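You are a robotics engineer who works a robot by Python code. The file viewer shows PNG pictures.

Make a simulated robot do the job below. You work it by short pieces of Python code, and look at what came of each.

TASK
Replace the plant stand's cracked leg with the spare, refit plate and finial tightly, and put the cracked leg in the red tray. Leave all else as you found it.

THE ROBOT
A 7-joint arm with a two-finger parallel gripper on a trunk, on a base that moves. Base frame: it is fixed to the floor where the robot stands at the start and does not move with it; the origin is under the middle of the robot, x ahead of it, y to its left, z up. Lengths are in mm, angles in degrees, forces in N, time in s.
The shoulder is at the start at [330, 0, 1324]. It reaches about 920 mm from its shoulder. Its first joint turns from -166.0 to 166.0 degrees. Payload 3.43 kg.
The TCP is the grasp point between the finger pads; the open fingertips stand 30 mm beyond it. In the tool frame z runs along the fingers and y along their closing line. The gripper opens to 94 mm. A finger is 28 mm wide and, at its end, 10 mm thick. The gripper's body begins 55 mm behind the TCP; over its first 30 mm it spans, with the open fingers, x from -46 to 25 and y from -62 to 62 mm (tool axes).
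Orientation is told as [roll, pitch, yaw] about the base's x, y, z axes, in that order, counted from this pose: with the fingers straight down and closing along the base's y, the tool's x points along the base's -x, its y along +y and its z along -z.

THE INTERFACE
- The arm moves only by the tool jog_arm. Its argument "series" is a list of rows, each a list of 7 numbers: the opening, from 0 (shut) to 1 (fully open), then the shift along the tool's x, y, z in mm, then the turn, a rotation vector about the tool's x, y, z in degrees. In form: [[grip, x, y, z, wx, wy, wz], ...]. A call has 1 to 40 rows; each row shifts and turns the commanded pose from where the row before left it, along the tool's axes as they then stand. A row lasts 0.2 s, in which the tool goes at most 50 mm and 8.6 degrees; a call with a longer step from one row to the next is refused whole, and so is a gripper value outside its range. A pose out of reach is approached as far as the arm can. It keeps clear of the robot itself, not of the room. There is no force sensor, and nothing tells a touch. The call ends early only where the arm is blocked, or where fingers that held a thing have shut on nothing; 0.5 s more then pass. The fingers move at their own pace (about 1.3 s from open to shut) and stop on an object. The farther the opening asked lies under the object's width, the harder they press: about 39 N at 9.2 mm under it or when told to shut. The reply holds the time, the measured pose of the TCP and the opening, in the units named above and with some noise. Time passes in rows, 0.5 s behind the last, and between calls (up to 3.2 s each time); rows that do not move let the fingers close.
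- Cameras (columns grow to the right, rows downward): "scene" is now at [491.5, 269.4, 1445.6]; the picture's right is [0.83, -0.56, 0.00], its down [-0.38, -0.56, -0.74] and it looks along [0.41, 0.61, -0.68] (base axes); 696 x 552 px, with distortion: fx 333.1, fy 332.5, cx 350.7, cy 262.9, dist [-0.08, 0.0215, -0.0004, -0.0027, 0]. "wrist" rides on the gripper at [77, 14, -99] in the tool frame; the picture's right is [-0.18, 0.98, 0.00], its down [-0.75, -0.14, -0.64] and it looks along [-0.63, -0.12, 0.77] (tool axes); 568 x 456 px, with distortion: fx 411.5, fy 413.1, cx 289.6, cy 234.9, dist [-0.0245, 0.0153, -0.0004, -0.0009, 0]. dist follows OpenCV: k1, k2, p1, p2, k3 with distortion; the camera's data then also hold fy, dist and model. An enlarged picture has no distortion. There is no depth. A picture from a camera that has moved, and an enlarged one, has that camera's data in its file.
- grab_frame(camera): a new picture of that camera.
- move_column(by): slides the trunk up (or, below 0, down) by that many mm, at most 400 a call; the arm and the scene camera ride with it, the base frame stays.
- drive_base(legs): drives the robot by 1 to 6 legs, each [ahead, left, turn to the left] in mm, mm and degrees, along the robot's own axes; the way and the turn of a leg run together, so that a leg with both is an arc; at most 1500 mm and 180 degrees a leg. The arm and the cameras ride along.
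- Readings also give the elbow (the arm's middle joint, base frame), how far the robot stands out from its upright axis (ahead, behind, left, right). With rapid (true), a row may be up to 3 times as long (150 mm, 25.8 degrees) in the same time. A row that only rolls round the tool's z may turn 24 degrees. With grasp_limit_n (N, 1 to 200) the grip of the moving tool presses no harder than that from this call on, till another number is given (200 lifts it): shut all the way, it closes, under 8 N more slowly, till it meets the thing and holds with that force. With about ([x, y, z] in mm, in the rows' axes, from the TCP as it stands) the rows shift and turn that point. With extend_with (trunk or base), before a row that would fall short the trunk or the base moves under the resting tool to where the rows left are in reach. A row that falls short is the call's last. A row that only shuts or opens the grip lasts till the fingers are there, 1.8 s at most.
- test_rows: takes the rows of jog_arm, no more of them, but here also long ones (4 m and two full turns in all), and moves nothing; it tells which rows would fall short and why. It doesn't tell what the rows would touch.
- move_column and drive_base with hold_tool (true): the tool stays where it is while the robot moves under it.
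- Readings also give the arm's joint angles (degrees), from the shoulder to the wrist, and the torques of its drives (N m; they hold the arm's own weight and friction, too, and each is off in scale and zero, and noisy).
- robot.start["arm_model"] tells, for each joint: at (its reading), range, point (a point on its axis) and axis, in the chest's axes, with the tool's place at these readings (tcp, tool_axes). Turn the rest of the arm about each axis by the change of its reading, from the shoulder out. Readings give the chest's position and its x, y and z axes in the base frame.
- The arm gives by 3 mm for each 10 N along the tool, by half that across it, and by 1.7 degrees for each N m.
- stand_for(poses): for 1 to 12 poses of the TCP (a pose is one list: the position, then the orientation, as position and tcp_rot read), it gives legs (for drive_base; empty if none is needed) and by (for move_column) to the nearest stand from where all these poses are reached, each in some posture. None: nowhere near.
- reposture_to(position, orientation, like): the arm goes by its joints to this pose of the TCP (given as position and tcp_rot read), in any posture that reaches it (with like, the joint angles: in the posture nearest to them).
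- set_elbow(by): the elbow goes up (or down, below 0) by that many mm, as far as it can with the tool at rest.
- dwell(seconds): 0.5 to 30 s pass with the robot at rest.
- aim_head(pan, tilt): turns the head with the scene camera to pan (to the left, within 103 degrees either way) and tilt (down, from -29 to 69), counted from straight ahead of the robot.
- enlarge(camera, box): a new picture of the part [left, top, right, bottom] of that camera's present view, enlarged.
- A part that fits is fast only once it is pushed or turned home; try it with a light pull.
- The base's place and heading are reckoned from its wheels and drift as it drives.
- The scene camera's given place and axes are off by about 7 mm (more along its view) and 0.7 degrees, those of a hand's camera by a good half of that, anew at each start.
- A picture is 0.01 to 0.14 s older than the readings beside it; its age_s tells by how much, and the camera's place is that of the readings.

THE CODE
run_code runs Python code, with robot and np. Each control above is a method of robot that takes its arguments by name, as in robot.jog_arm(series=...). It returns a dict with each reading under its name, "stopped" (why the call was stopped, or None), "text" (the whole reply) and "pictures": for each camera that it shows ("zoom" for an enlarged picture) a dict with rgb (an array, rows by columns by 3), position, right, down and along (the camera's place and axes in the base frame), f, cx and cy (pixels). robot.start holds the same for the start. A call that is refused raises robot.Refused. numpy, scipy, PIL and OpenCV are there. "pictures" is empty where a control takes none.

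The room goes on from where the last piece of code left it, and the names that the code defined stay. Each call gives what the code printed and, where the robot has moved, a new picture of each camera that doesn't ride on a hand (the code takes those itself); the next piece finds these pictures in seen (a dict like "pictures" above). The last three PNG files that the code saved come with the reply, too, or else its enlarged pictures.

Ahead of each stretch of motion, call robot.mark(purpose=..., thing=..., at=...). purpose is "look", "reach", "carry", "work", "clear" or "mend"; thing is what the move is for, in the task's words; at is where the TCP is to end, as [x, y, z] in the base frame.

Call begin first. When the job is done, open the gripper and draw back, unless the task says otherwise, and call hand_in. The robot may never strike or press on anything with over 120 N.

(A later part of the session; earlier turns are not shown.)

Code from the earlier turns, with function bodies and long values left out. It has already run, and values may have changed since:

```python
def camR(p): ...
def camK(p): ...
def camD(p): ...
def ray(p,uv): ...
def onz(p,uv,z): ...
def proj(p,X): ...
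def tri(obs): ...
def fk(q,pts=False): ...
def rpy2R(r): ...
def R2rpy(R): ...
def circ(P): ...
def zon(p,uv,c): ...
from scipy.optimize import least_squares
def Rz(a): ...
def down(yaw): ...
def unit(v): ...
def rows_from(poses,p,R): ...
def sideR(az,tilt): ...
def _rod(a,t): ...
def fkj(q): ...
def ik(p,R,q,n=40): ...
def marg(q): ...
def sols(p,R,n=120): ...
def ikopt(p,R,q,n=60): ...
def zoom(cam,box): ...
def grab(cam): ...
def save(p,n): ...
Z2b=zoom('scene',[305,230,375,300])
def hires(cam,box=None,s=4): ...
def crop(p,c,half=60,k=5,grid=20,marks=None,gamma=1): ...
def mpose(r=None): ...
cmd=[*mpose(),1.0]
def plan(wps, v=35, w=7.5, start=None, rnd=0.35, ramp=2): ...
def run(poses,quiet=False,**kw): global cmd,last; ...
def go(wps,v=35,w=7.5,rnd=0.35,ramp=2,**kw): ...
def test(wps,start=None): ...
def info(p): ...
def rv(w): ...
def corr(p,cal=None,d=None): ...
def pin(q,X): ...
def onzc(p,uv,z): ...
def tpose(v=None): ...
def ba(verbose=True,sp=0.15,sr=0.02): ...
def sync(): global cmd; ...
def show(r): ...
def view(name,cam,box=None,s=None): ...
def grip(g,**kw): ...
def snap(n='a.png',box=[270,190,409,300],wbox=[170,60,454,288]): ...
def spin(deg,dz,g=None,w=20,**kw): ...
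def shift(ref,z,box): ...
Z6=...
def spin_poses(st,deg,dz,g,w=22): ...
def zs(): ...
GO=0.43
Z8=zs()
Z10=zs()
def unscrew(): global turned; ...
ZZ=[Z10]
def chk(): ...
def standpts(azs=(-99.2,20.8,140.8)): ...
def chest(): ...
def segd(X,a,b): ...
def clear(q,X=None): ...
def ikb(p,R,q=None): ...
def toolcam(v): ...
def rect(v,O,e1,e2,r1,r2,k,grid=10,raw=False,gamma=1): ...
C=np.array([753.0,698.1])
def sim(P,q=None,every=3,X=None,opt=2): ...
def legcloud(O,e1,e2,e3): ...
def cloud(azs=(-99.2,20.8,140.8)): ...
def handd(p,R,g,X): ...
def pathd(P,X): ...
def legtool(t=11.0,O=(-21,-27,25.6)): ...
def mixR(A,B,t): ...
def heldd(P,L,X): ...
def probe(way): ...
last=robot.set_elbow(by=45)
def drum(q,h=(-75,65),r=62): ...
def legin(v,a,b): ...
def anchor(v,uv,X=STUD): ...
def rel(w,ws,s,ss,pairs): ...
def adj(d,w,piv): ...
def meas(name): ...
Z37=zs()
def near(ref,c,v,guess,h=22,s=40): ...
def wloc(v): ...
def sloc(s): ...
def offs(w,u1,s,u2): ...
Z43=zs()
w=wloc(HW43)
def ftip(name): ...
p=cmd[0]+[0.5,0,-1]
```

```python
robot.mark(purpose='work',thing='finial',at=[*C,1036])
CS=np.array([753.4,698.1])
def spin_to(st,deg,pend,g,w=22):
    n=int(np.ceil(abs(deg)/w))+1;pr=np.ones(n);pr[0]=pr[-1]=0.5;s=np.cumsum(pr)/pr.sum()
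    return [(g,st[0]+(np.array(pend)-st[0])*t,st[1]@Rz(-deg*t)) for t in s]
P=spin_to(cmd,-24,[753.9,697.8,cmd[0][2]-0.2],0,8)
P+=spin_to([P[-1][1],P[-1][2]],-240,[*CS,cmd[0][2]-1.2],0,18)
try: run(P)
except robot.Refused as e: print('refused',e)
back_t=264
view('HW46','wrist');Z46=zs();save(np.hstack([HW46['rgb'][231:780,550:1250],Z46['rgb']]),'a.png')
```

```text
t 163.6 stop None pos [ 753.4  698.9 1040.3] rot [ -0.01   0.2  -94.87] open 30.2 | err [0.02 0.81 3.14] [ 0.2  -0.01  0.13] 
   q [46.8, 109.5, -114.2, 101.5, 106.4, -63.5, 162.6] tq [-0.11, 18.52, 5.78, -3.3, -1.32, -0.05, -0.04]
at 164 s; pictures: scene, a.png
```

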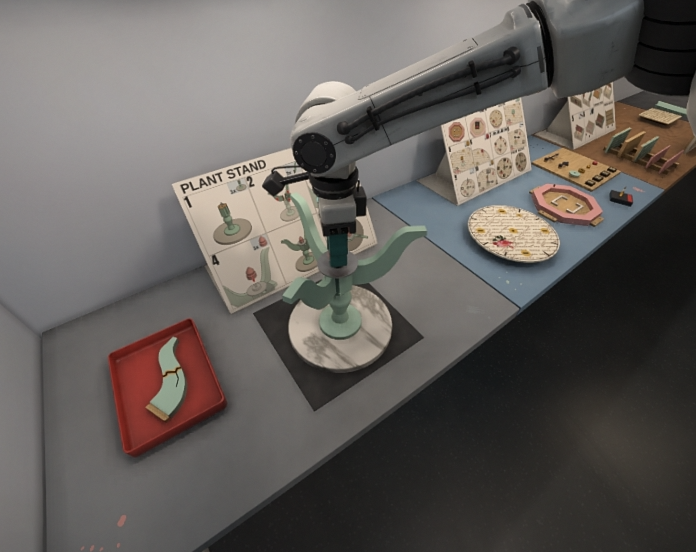

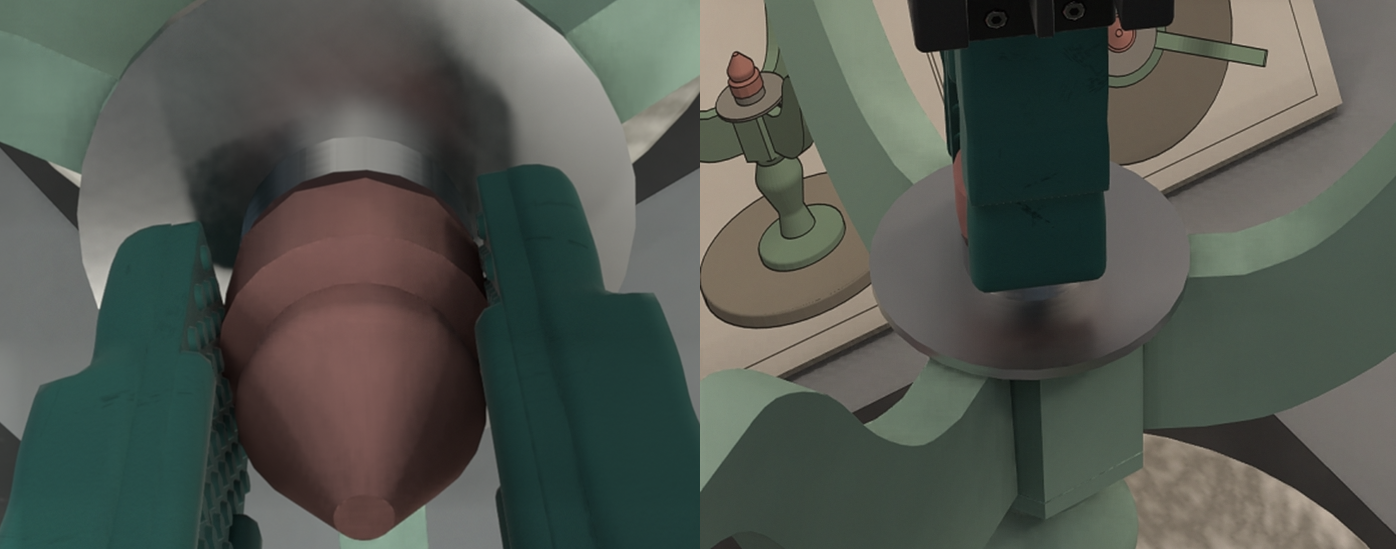

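```python
def ret(zg,deg=330):
    P=[(GO,np.r_[CS,cmd[0][2]+1.2],cmd[1]),(GO,np.r_[CS,cmd[0][2]+1.2],cmd[1])];P+=spin_to([P[-1][1],P[-1][2]],deg,[*CS,zg],GO);return P
P=ret(1039.0);t=robot.test_rows(series=rows_from(P,cmd[0],cmd[1]))['text'];print(t)
def fh(name,refs):
    s=zs();w=view(name,'wrist',[200,40,420,280])
    ims=[]
    for z in refs+[s]:
        d=near(Z37,(345,510),z,(345,510),30,25)[0]-[345,510];ims.append(crop(z,np.array((375,200))+d*1.15,120,3,gamma=0.6)[:,200:520])
    save(np.hstack(ims+[w['rgb'][:720]]),'b.png');return s
if t.startswith('every'):
    run(P);Z47=fh('HW47',[Z8,Z10,ZZ[1]])
```

```text
every row is in reach
t 167.5 stop None pos [ 754.3  696.  1040.7] rot [   0.22    0.01 -124.61] open 40.4 | err [ 0.86 -2.13  1.74] [-0.12 -0.19  0.39] 
   q [51.7, 95.7, -99.8, 102.2, 93.5, -79.3, -164.6] tq [-0.22, 19.24, 9.46, 0.9, -1.03, -0.12, -0.02]
at 168 s; pictures: scene, b.png
```

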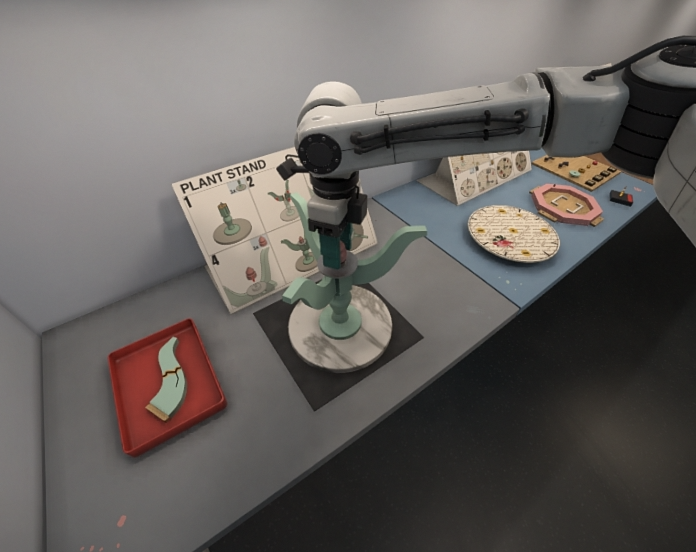

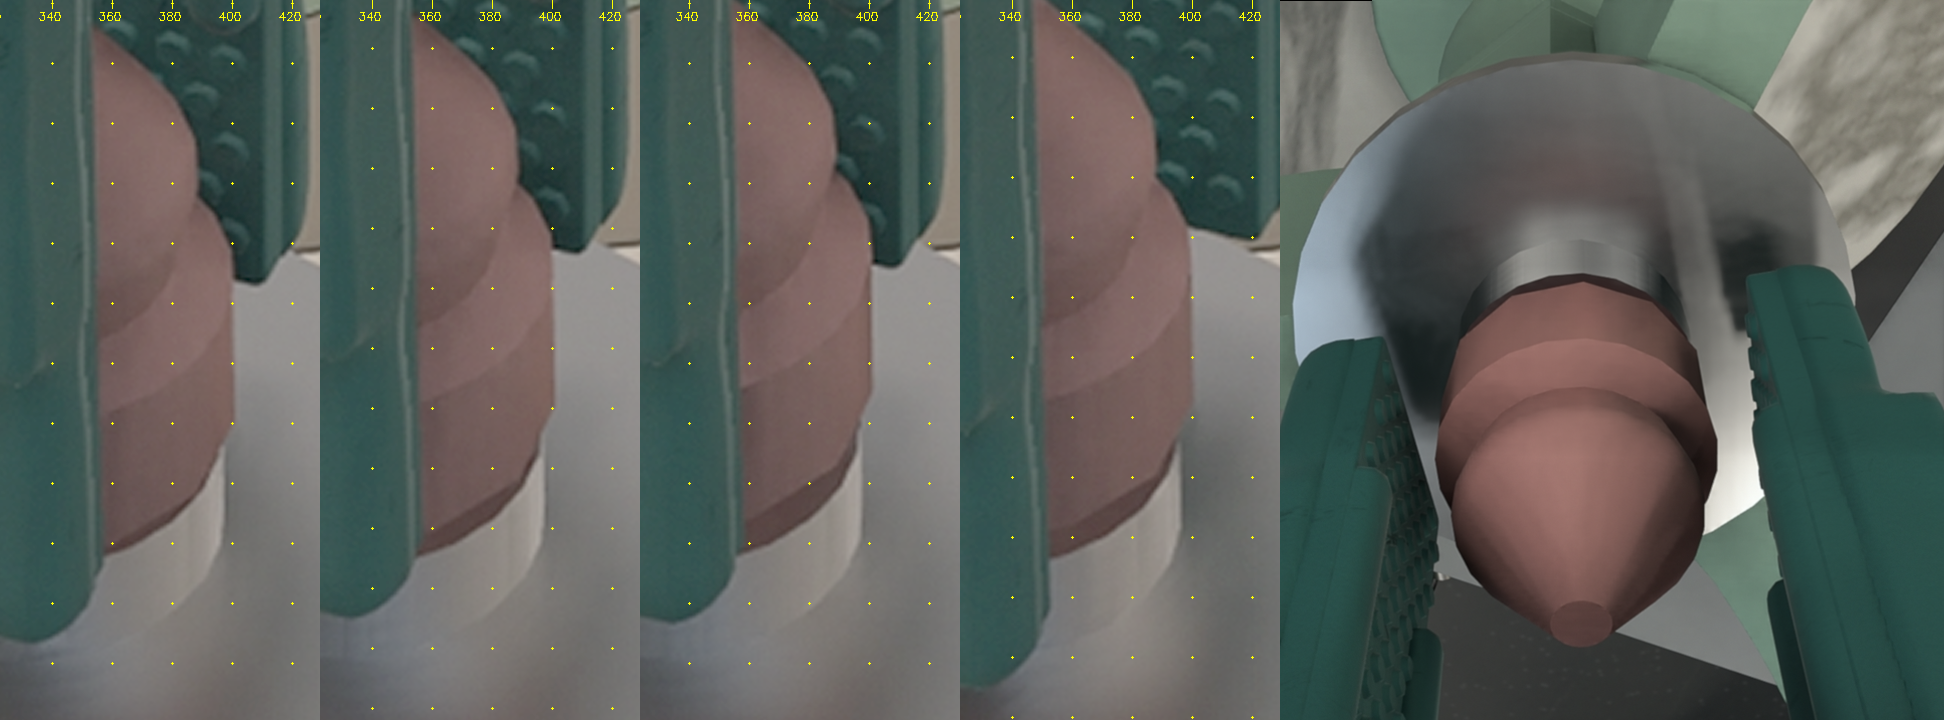

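```python
P=[(0,cmd[0],cmd[1])];P+=spin_to([cmd[0]-[0,0,0.8],cmd[1]],-330,[*CS,cmd[0][2]-2.4],0)
run(P);back_t+=330
view('HW48','wrist');Z48=zs();save(np.hstack([HW46['rgb'][231:780,650:1150],HW48['rgb'][231:780,650:1150],Z48['rgb']]),'a.png')
print('static',shift(Z46,Z48,[300,440,460,535]),'finger',shift(Z46,Z48,[260,150,420,300]),near(HW46,(913.5,748),HW48,(913.5,749.5),45,25))
```

```text
t 171.8 stop None pos [ 754.3  697.1 1039. ] rot [  0.28  -0.01 -94.67] open 29.7 | err [ 0.85 -0.96  2.45] [-0.03 -0.28  0.33] 
   q [47.1, 109.2, -114.0, 101.8, 105.6, -63.7, 162.9] tq [-0.71, 19.58, 7.74, -2.06, -1.1, 0.16, -0.04]
static (array([-0.24, -2.24]), np.float32(0.9959535)) finger (array([4.86, 2.52]), np.float32(0.9875777)) (array([912.98, 746.  ]), np.float32(0.99358404))
at 172 s; pictures: scene, a.png
```

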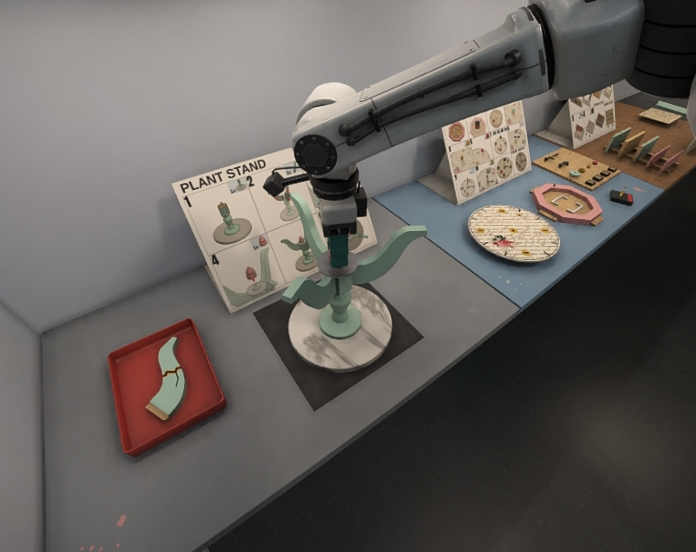

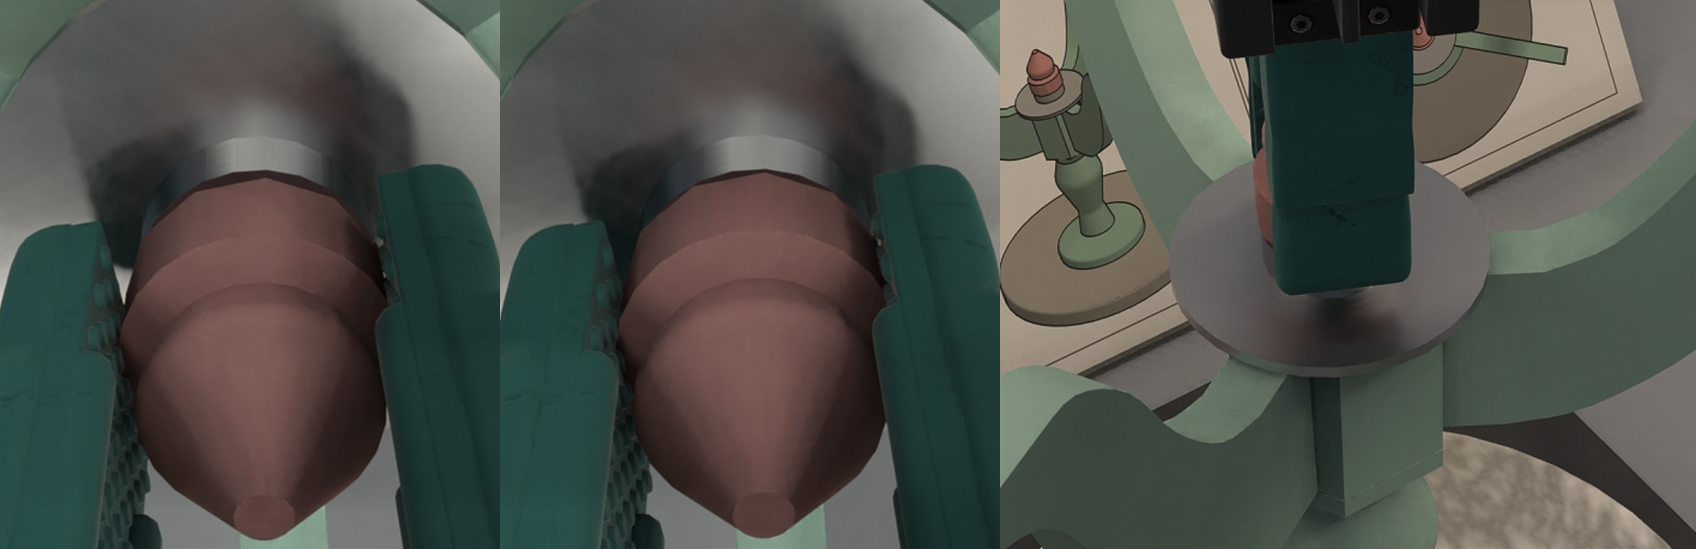

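```python
run(ret(1037.6));Z49=fh('HW49',[Z6,Z8,Z10])
```

```text
t 175.7 stop None pos [ 754.1  696.6 1038.7] rot [   0.21    0.19 -124.47] open 40.7 | err [ 0.65 -1.49  1.1 ] [ 0.04 -0.28  0.53] 
   q [51.7, 95.9, -100.2, 102.3, 93.5, -78.7, -164.7] tq [-1.42, 19.8, 9.74, -0.48, -1.18, -0.1, -0.09]
at 176 s; pictures: scene, b.png
```

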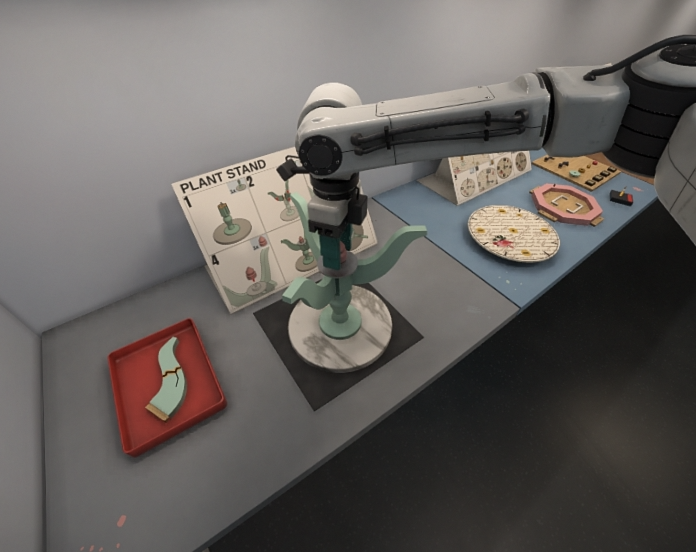

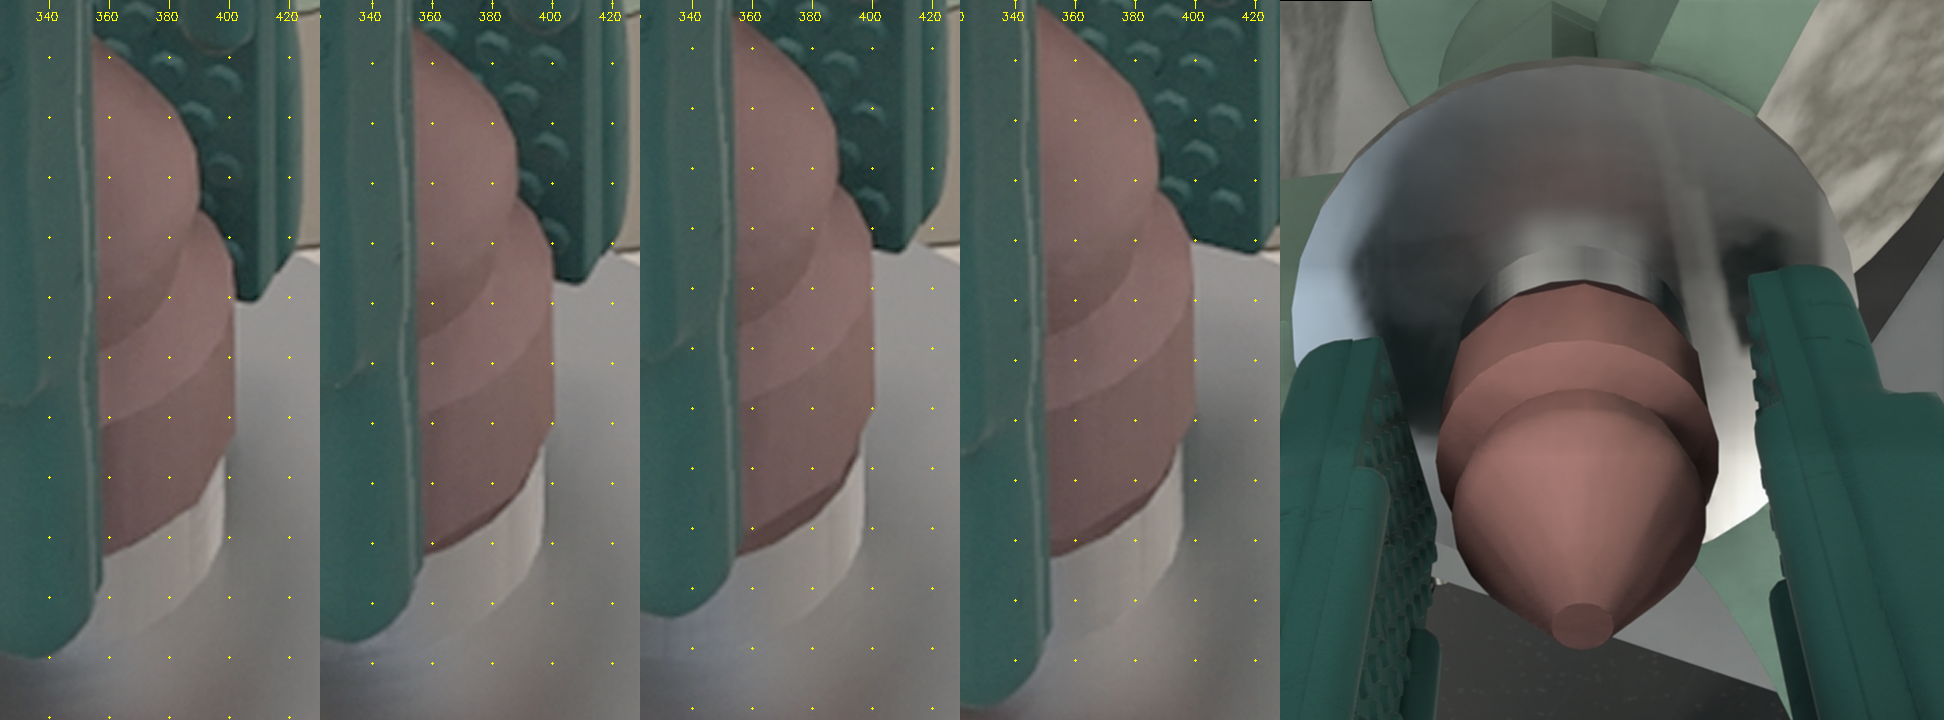

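```python
def stroke(deg=330):
    P=[(0,cmd[0],cmd[1])];return P+spin_to([cmd[0]-[0,0,0.6],cmd[1]],-deg,[*CS,cmd[0][2]-0.8-deg/240],0)
run(stroke());back_t+=330
run(ret(1036.5));Z50=fh('HW50',[Z2b,Z6,Z8])
```

```text
t 180.0 stop None pos [ 753.2  696.7 1037.6] rot [  0.24   0.1  -94.73] open 30.9 | err [-0.17 -1.45  2.18] [ 0.08 -0.25  0.27] 
   q [47.4, 108.1, -113.3, 101.9, 104.5, -64.3, 163.4] tq [-0.92, 19.6, 7.59, -2.28, -1.01, 0.18, 0.01]
t 184.0 stop None pos [ 754.3  696.7 1037.8] rot [   0.2     0.1  -124.38] open 40.9 | err [ 0.95 -1.39  1.31] [-0.03 -0.22  0.62] 
   q [51.6, 95.4, -99.9, 101.9, 93.3, -79.1, -164.8] tq [-1.9, 19.22, 9.74, 0.25, -1.13, 0.0, -0.07]
at 184 s; pictures: scene, b.png
```

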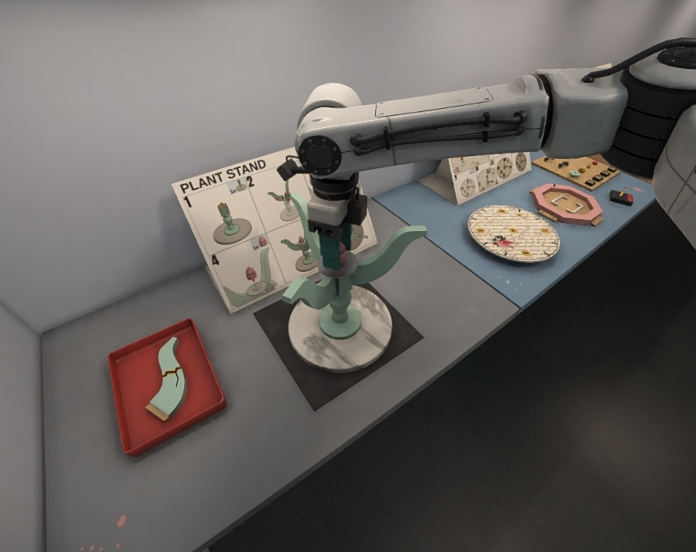

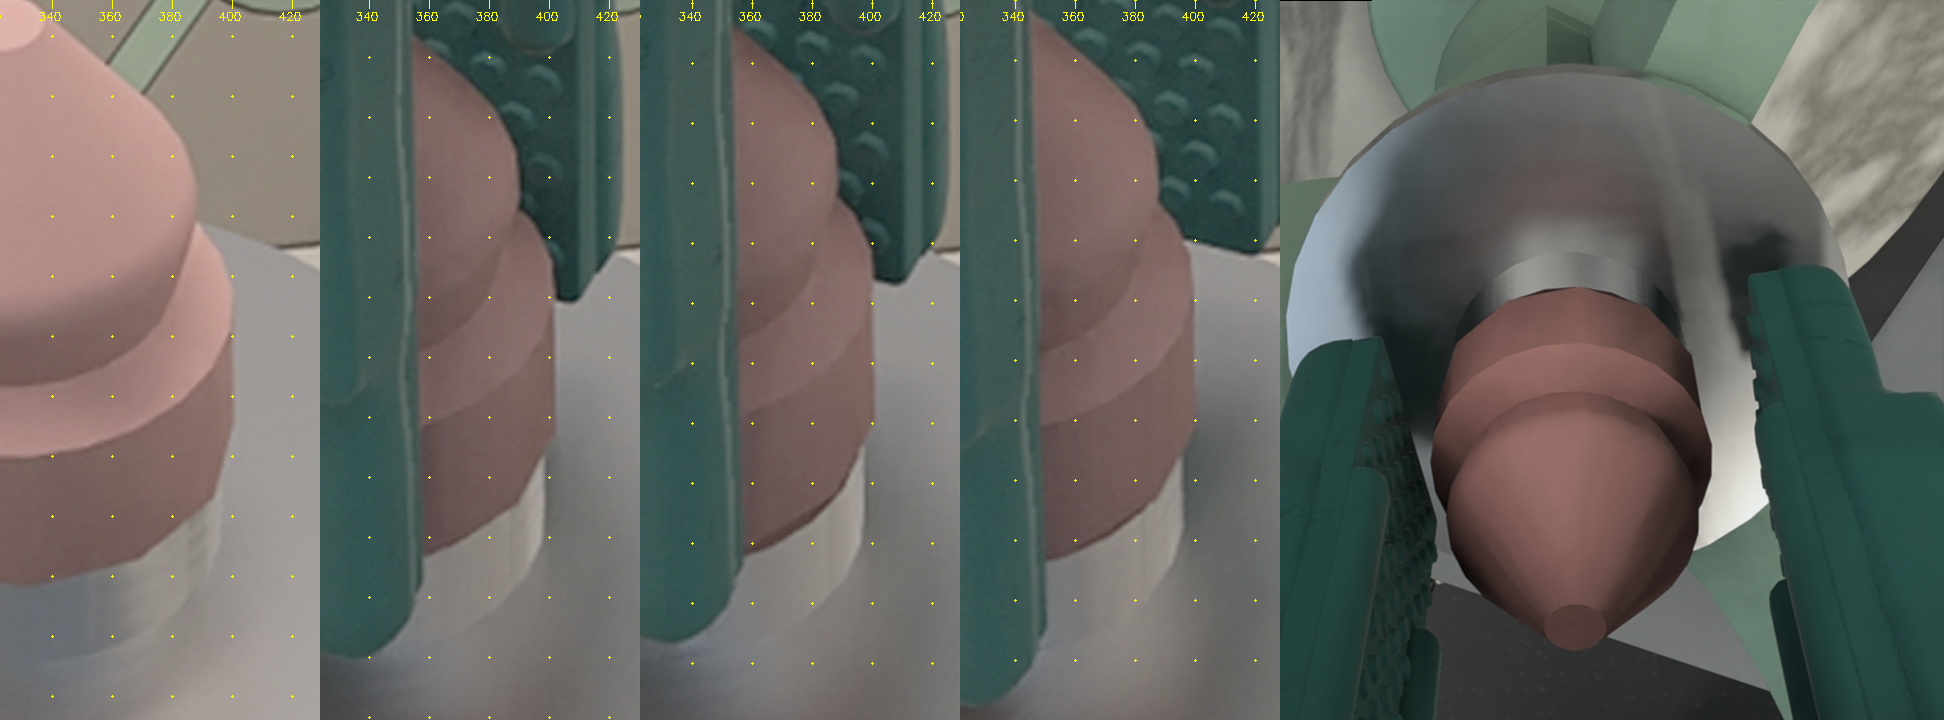

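```python
run(stroke());back_t+=330
if abs(last['joint torques'][6])<0.3:
    run(ret(1035.4,270));Z51=fh('HW51',[Z2b,Z6,Z8])
    view('HW51','wrist');save(np.hstack([crop(Z51,(323,90),35,8,10,gamma=0.5),crop(HW51,(914,742),35,8,10,gamma=0.6)]),'a.png')
```

```text
t 188.3 stop None pos [ 752.4  696.7 1036.7] rot [  0.02   0.03 -94.82] open 29.9 | err [-0.98 -1.4   2.33] [ 0.03 -0.02  0.18] 
   q [47.8, 107.2, -112.2, 101.8, 103.8, -65.6, 163.6] tq [0.22, 19.23, 6.36, -1.24, -0.66, -0.2, 0.04]
t 191.9 stop None pos [ 753.5  695.7 1036.3] rot [ -0.03   0.25 175.47] open 40.1 | err [ 0.07 -2.44  0.88] [ 0.01 -0.25  0.47] 
   q [51.6, 96.8, -101.4, 102.4, 94.1, -77.2, -104.6] tq [-2.61, 18.39, 9.09, 0.79, -1.06, -0.08, 0.04]
at 192 s; pictures: scene, b.png, a.png
```

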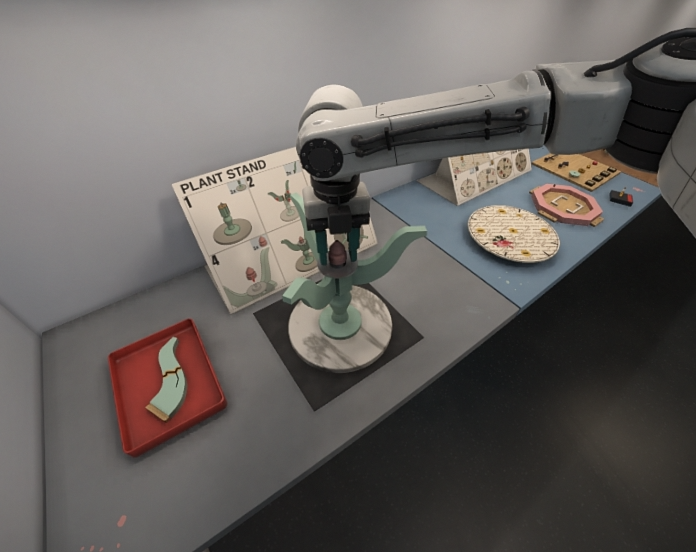

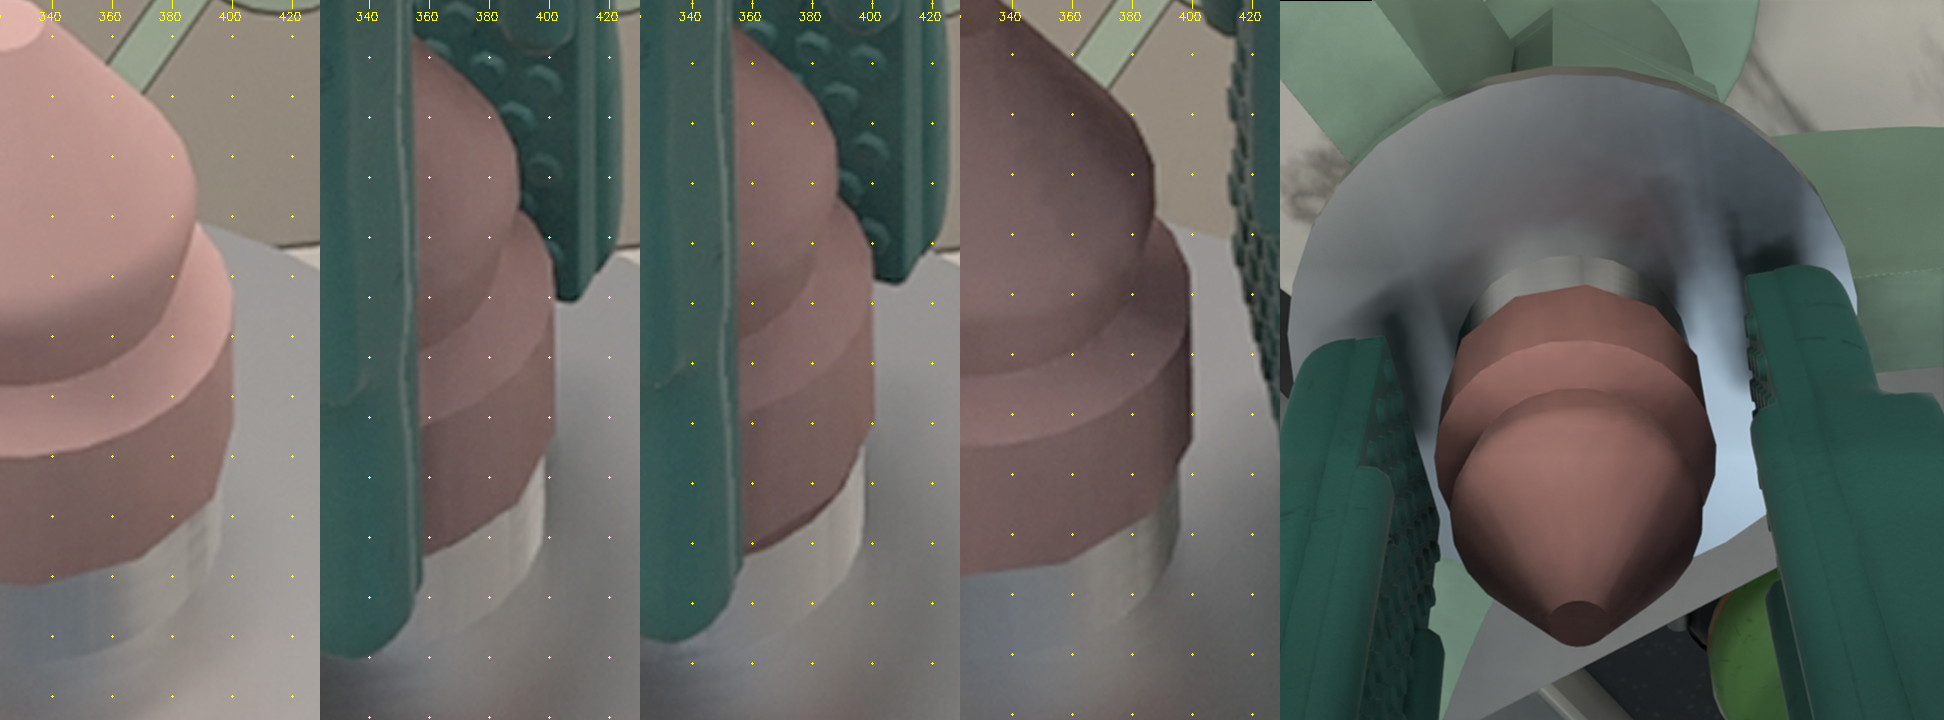

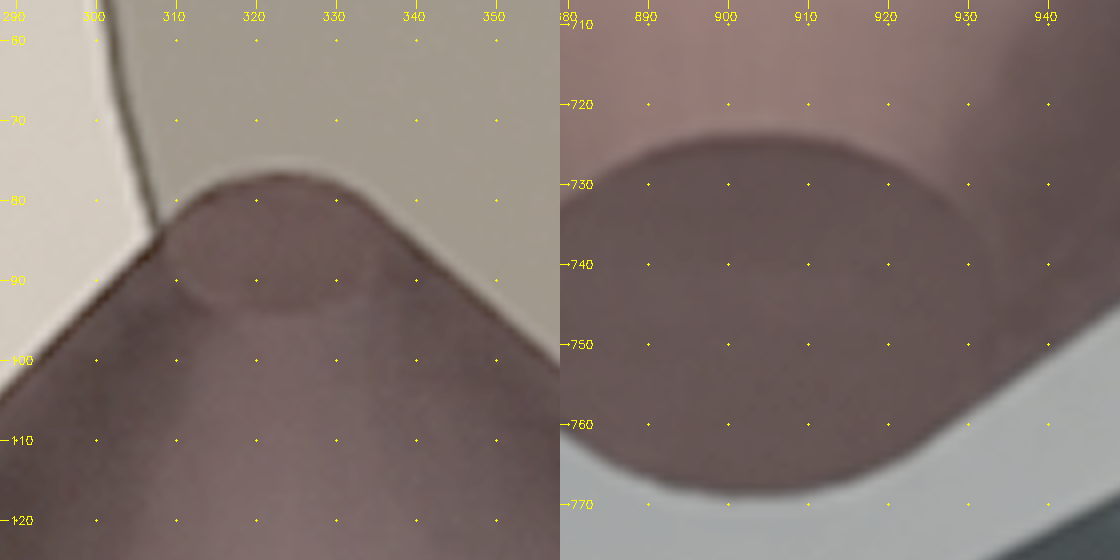

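```python
a=zon(sloc(Z51),(322.3,85.4),C)[2];save(crop(Z2b,(323,90),35,8,10),'c.png');b=zon(sloc(Z2b),(322.5,96),C)[2];print(a,b,(a-b)*240)
print(shift(Z2b,Z51,[200,320,460,390]),shift(Z2b,Z51,[300,440,460,535]))
```

```text
1045.8170287170292 1044.8147824999298 240.53909210384518
(array([-118.53, -257.8 ]), np.float32(0.44536304)) (array([ 0.12, -4.99]), np.float32(0.9698442))
at 192 s; pictures: c.png
```

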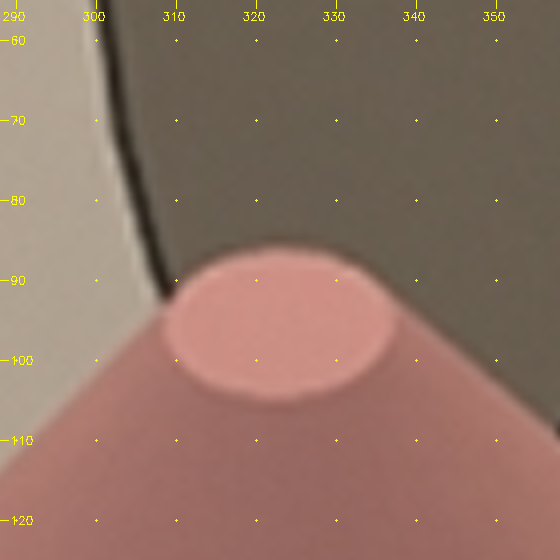

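```python
run(stroke(140));fin=140
while abs(last['joint torques'][6])<0.25 and fin<255:
    run(spin_to(cmd,-12,cmd[0]-[0,0,0.05],0,12));fin+=12
print(fin)
view('HW52','wrist');Z52=zs();save(np.hstack([HW52['rgb'][231:780,550:1250],Z52['rgb']]),'a.png');print(shift(Z51,Z52,[300,440,460,535]),shift(Z51,Z52,[10,360,200,480]),shift(Z51,Z52,[10,40,100,280]))
```

```text
t 194.5 stop None pos [ 753.2  697.3 1036.5] rot [-0.1   0.06 35.43] open 30.1 | err [-0.23 -0.77  2.53] [-0.12 -0.01  0.43] 
   q [50.3, 100.7, -105.4, 102.1, 97.5, -73.1, 35.0] tq [-0.76, 20.5, 9.4, -1.59, -1.82, 0.35, -0.08]
t 195.3 stop None pos [ 751.4  696.5 1035. ] rot [-0.05  0.01 23.32] open 30.1 | err [-2.03 -1.57  1.03] [-0.05 -0.01  0.32] 
   q [50.4, 100.6, -105.3, 102.2, 97.5, -73.0, 47.0] tq [-0.08, 19.93, 9.02, 0.01, -1.3, 0.22, -0.03]
t 196.0 stop None pos [ 751.9  696.7 1034.7] rot [ 0.03  0.07 11.41] open 30.1 | err [-1.47 -1.36  0.79] [0.01 0.07 0.41] 
   q [50.1, 101.2, -106.0, 102.1, 98.0, -72.3, 59.0] tq [-1.35, 19.78, 8.21, -1.49, -0.97, -0.04, 0.06]
t 196.7 stop None pos [ 751.7  697.5 1035.7] rot [ 0.05  0.1  -0.78] open 30.1 | err [-1.67 -0.55  1.88] [0.05 0.1  0.22] 
   q [49.8, 102.1, -106.9, 102.0, 98.8, -71.3, 70.8] tq [-1.31, 20.77, 7.7, -0.89, -1.15, 0.19, 0.04]
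t 197.4 stop None pos [ 751.1  698.1 1034.3] rot [ -0.01   0.1  -12.32] open 30.0 | err [-2.33  0.01  0.45] [0.02 0.1  0.68] 
   q [49.8, 102.2, -107.0, 102.0, 98.9, -71.2, 82.4] tq [-1.02, 21.27, 8.95, -0.82, -1.0, 0.13, 0.15]
t 198.1 stop None pos [ 753.4  698.2 1035.8] rot [  0.14   0.05 -24.  ] open 30.0 | err [-0.03  0.14  2.04] [ 0.15 -0.01  1.  ] 
   q [49.5, 103.1, -107.8, 102.0, 99.8, -70.3, 93.8] tq [0.24, 20.48, 8.34, -1.91, -0.69, -0.75, 0.32]
200
(array([ 0.58, -4.02]), np.float32(0.9758802)) (array([ 0.03, -4.29]), np.float32(0.9431113)) (array([ 0.07, -3.8 ]), np.float32(0.99387324))
at 198 s; pictures: scene, a.png
```

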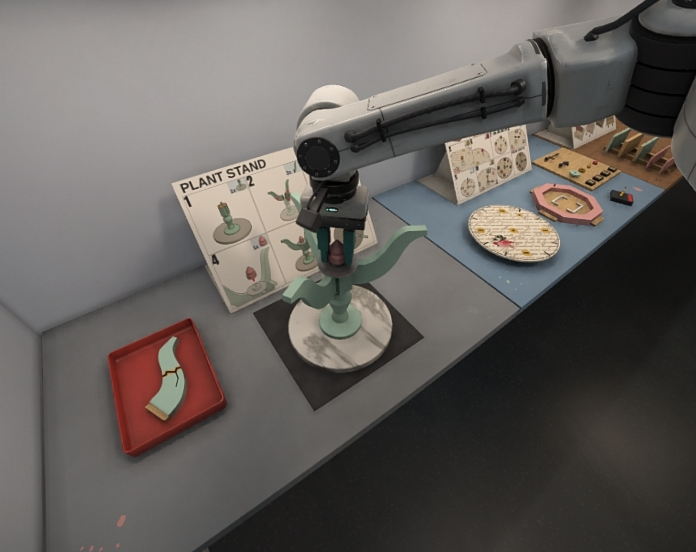

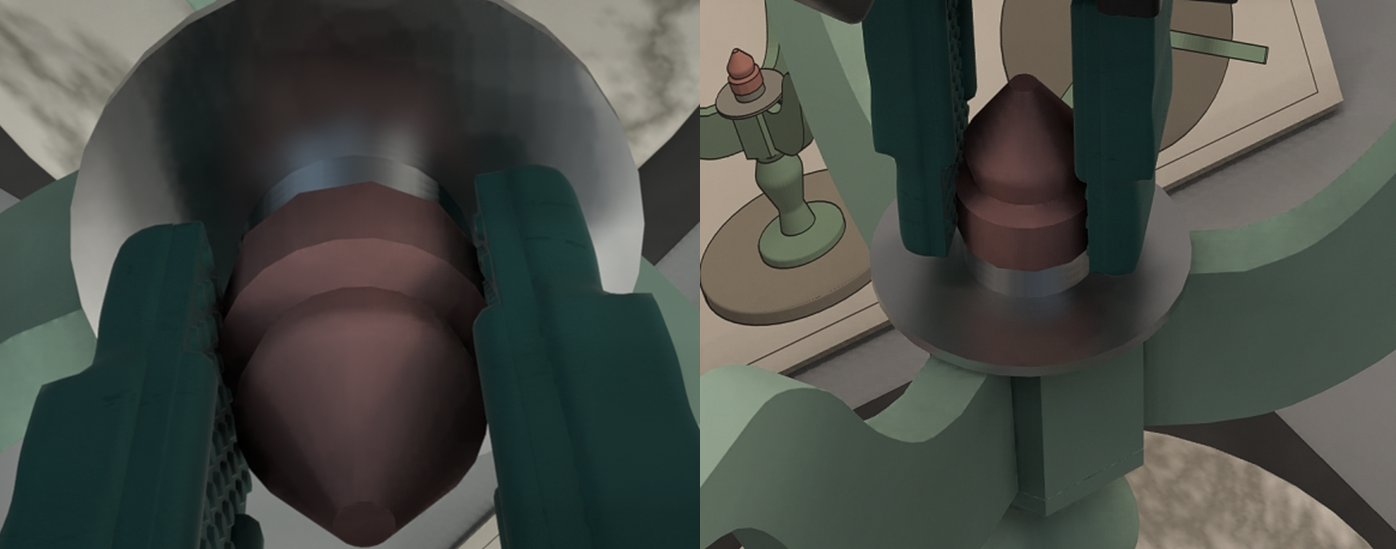

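```python
def zf(): z=zoom('scene',[270,180,440,315]);return z
F0=zf();Wz0=zoom('wrist',[250,110,360,198])
def state():
    f=zf();w=zoom('wrist',[250,110,360,198])
    a=near(F0,(625,200),f,(625,200),30,25);b=near(F0,(85,465),f,(85,465),30,25);c=near(Wz0,(290,150),w,(290,150),60,40)
    print('   feet moved',(a[0]-(625,200)).round(1),round(a[1],2),(b[0]-(85,465)).round(1),round(b[1],2),'finial in hand',(c[0]-(290,150)).round(1),round(c[1],2))
    save(np.hstack([Wz0['rgb'],w['rgb'],f['rgb'][-453:]]),'a.png')
    return np.linalg.norm((a[0]-(625,200))-(b[0]-(85,465))),abs(c[0][0]-290)
for i in range(4):
    run([(0,cmd[0],cmd[1]@Rz(3)),(0,cmd[0],cmd[1]@Rz(6))]);fin+=6
    m,sl=state()
    if last['joint torques'][6]>0.8 or m>4 or sl>12: break
print(fin)
```

```text
t 198.7 stop None pos [ 753.   698.3 1035.8] rot [  0.16   0.22 -29.89] open 30.5 | err [-0.42  0.21  2.  ] [0.25 0.11 1.11] 
   q [49.6, 103.1, -107.8, 101.9, 100.0, -70.1, 99.6] tq [1.15, 21.83, 9.04, -3.01, -1.28, -0.58, 0.47]
   feet moved [-0.1  0.1] 1.0 [0.1 0.1] 1.0 finial in hand [-8.7 -3. ] 0.99
t 199.5 stop None pos [ 752.8  698.8 1034.9] rot [  0.36  -0.13 -36.11] open 30.6 | err [-0.6   0.69  1.12] [ 0.22 -0.32  0.89] 
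   q [49.6, 103.3, -108.0, 102.1, 99.7, -69.8, 106.1] tq [-1.19, 19.5, 7.81, -1.83, -0.79, 0.0, 0.42]
   feet moved [-0.5  0.2] 0.99 [-0.2  0.1] 0.99 finial in hand [-21.1 -11.8] 0.96
212
at 199 s; pictures: scene, a.png
```

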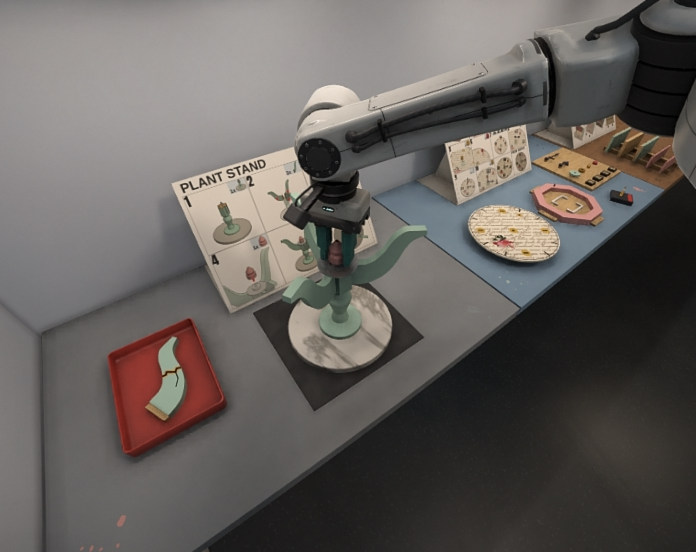

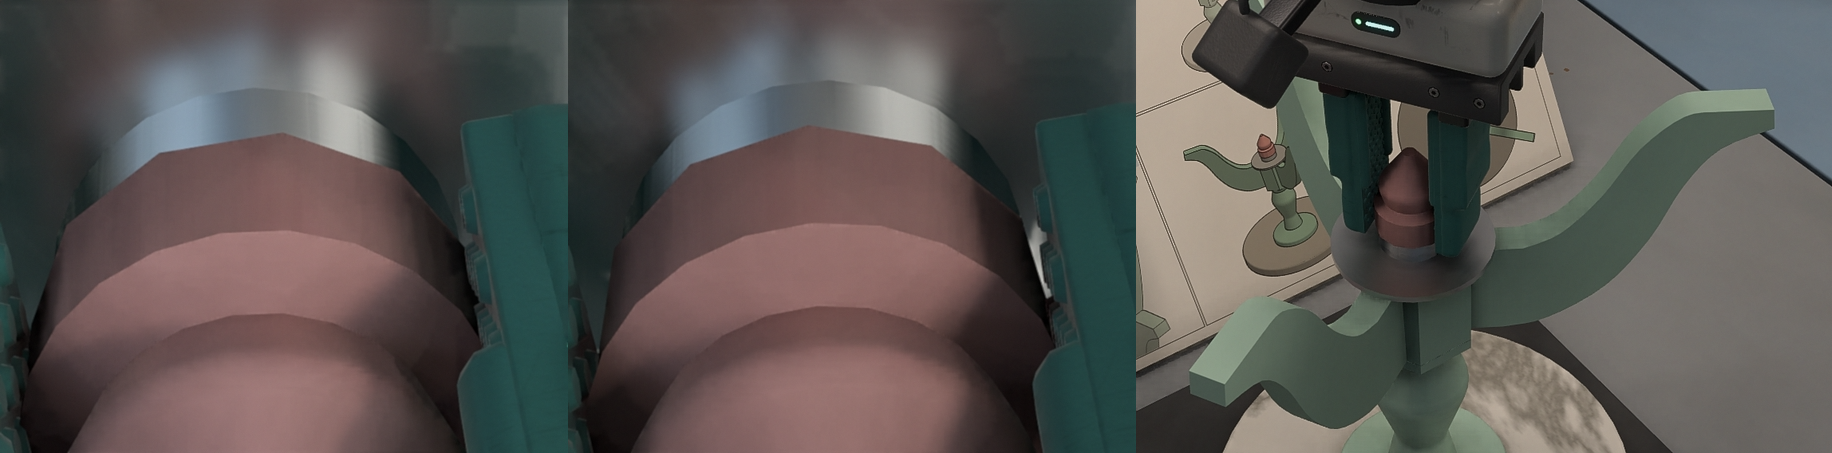

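```python
Z53=zs()
run(spin_to(cmd,-26,cmd[0],0,6));fin+=26
state();Z54=zs()
ims=[]
for z in (Z2b,Z52,Z53,Z54):
    d=near(Z37,(345,510),z,(345,510),30,25)[0]-[345,510];ims.append(crop(z,np.array((328,190))+d*1.2,120,3,gamma=0.6)[:,130:590])
save(np.hstack(ims),'b.png')
```

```text
t 201.0 stop None pos [ 753.5  696.5 1035.5] rot [  0.15  -0.06 -62.09] open 29.3 | err [ 0.05 -1.57  1.78] [ 0.02 -0.17  0.91] 
   q [48.8, 104.9, -110.0, 102.0, 101.3, -67.8, 131.7] tq [-0.32, 19.8, 9.36, -1.49, -0.89, -0.03, 0.33]
   feet moved [-0.9  2.6] 0.98 [-0.3  2.5] 0.98 finial in hand [-38.8 -15.1] 0.91
at 201 s; pictures: scene, a.png, b.png
```

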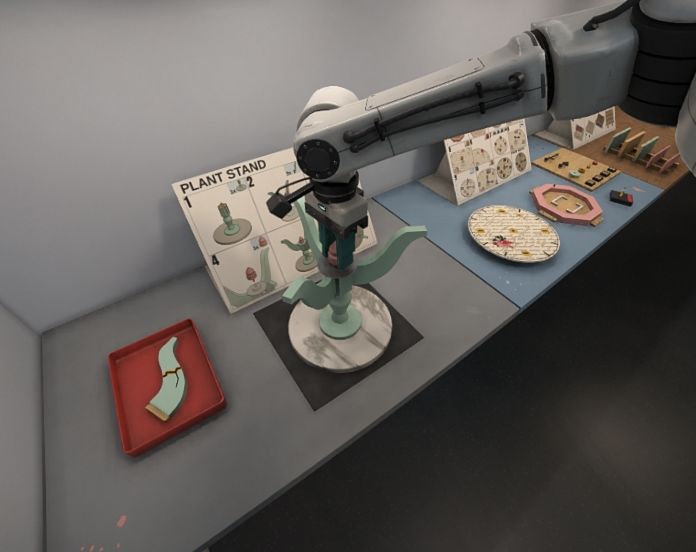

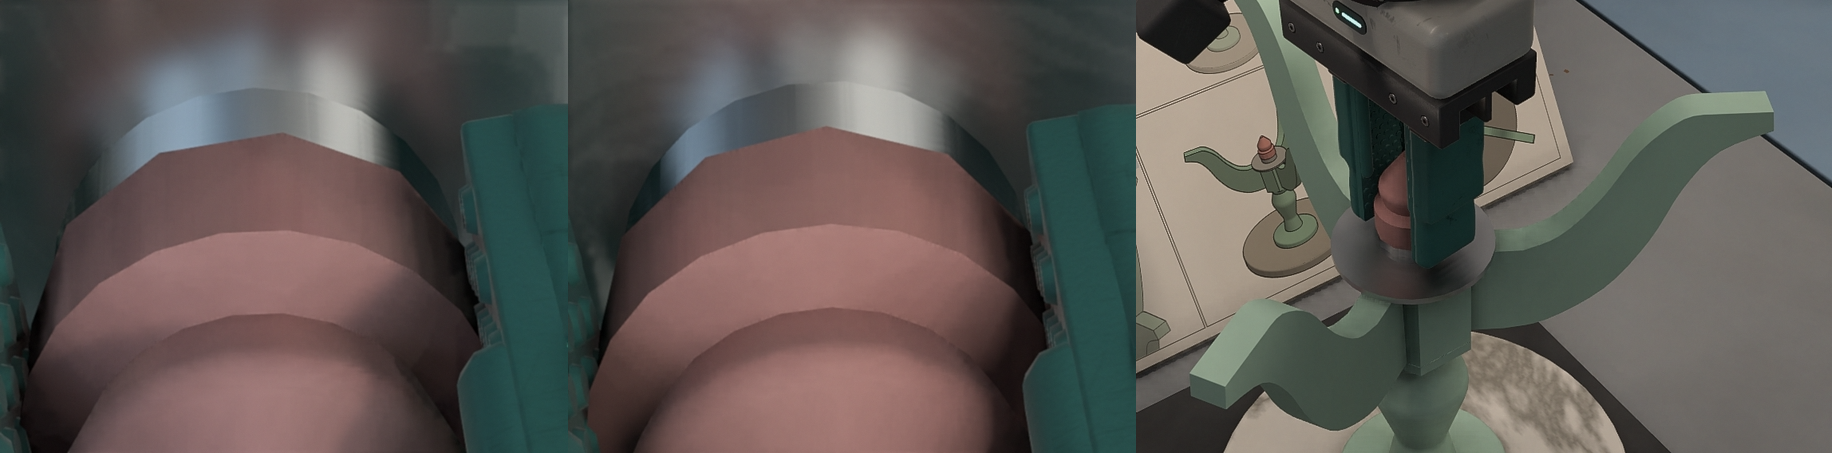

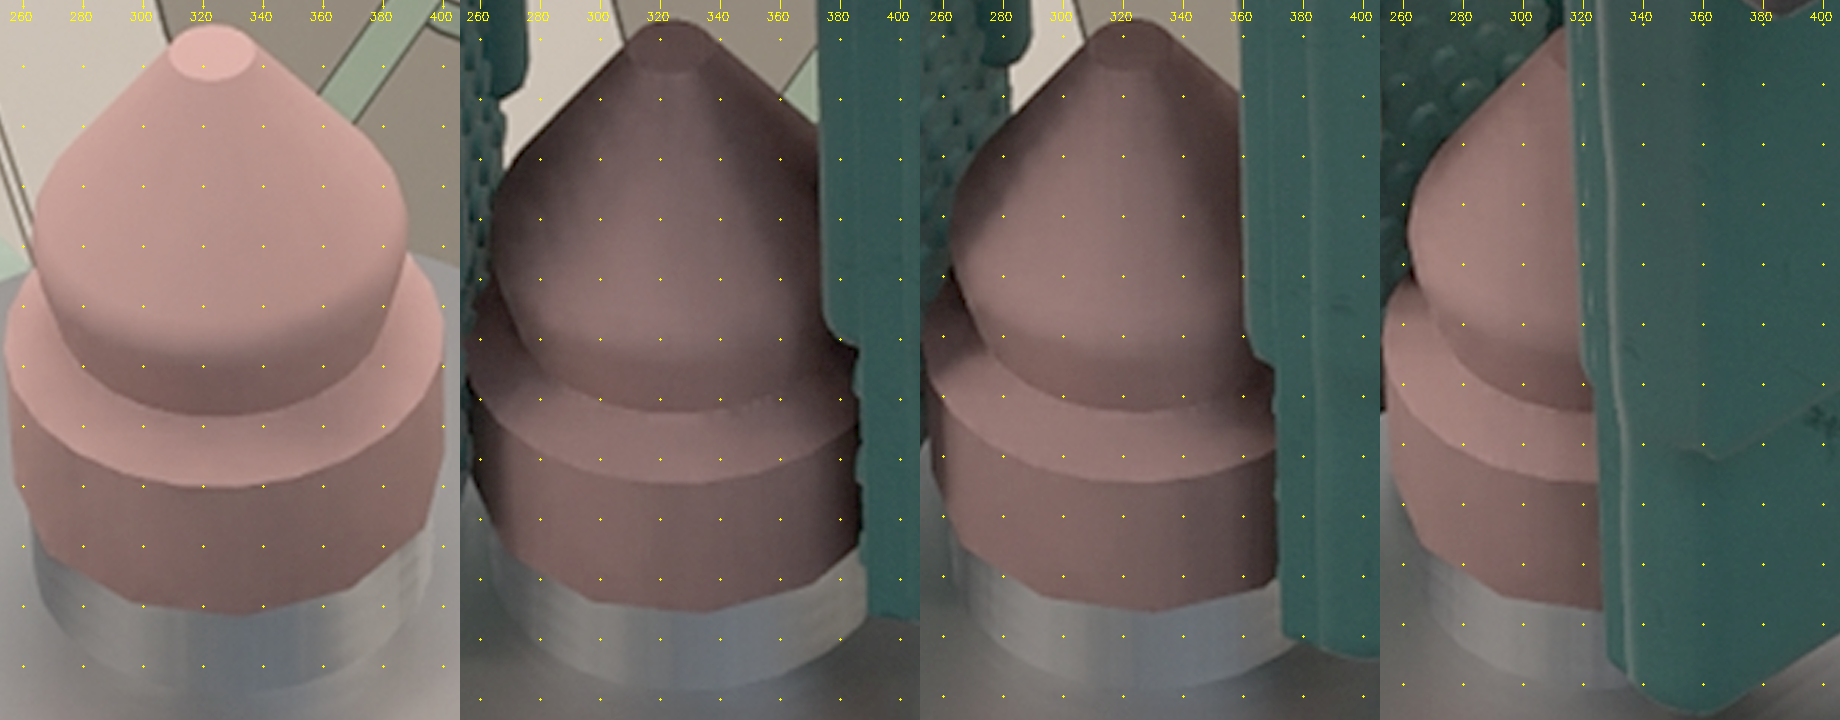

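```python
p=cmd[0].copy()
run([(0,p+[0,0,2],cmd[1]),(0,p+[0,0,4],cmd[1])]);Z55=zs()
a=near(Z54,(345,510),Z55,(345,510),30,25)[0]-[345,510];b=near(Z54,(285,245),Z55,(285,245),28,25)[0]-[285,245];print('static',a,'finial',b)
if abs((b-a)[1])<1.5:
    robot.mark(purpose='clear',thing='finial',at=[*CS,1135])
    run([(0.55,p+[0,0,2],cmd[1]),(0.55,p+[0,0,2],cmd[1])])
    go([([*CS,1127],None,0.8)],v=30,ramp=2)
    Z56=zs();view('HW56','wrist')
    save(np.hstack([Z2b['rgb'],Z56['rgb']]),'a.png');save(HW56,'b.png')
    for n,c,h in (('tip',(323,100),24),('collar',(328,245),45),('rimfront',(330,378),30),('rimL',(185,290),25),('rimR',(480,280),25),('hex',(345,510),30),('card',(60,110),35)):
        print(n,near(Z2b,c,Z56,c,h,20)[0]-c,near(Z2b,c,Z56,c,h,20)[1])
```

```text
t 201.4 stop None pos [ 753.5  696.5 1035.5] rot [  0.14  -0.05 -62.17] open 29.3 | err [ 0.11 -1.59 -2.23] [ 0.02 -0.14  0.83] 
   q [48.8, 105.0, -109.9, 102.1, 101.3, -67.9, 131.8] tq [-0.11, 24.06, 11.31, -2.39, -1.15, -0.47, 0.17]
static [ 0.42 -0.34] finial [ 0.68 -0.04]
t 202.3 stop None pos [ 754.5  698.  1038.2] rot [  0.17  -0.1  -62.64] open 51.6 | err [ 1.1  -0.13  2.42] [-0.01 -0.2   0.36] 
   q [48.8, 105.1, -109.7, 101.9, 101.6, -68.1, 132.1] tq [-1.12, 19.84, 8.45, -1.33, -1.04, -0.07, 0.09]
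t 204.2 stop None pos [ 752.2  698.3 1128.8] rot [  0.33   0.03 -62.78] open 76.1 | err [-1.25  0.24  1.78] [ 0.18 -0.28  0.22] 
   q [51.3, 109.5, -99.2, 101.3, 107.5, -77.5, 130.4] tq [-2.09, 18.7, 8.25, -1.6, -1.12, 0.08, 0.0]
tip [-0.65 -6.07] 0.8958959
collar [-0.25 -5.54] 0.96950614
rimfront [-0.24 -5.66] 0.9894729
rimL [-0.04 -4.02] 0.9296728
rimR [ 0.12 -5.53] 0.98890996
hex [-0.12 -4.4 ] 0.96943194
card [-0.63 -4.08] 0.9602656
at 204 s; pictures: scene, a.png, b.png
```

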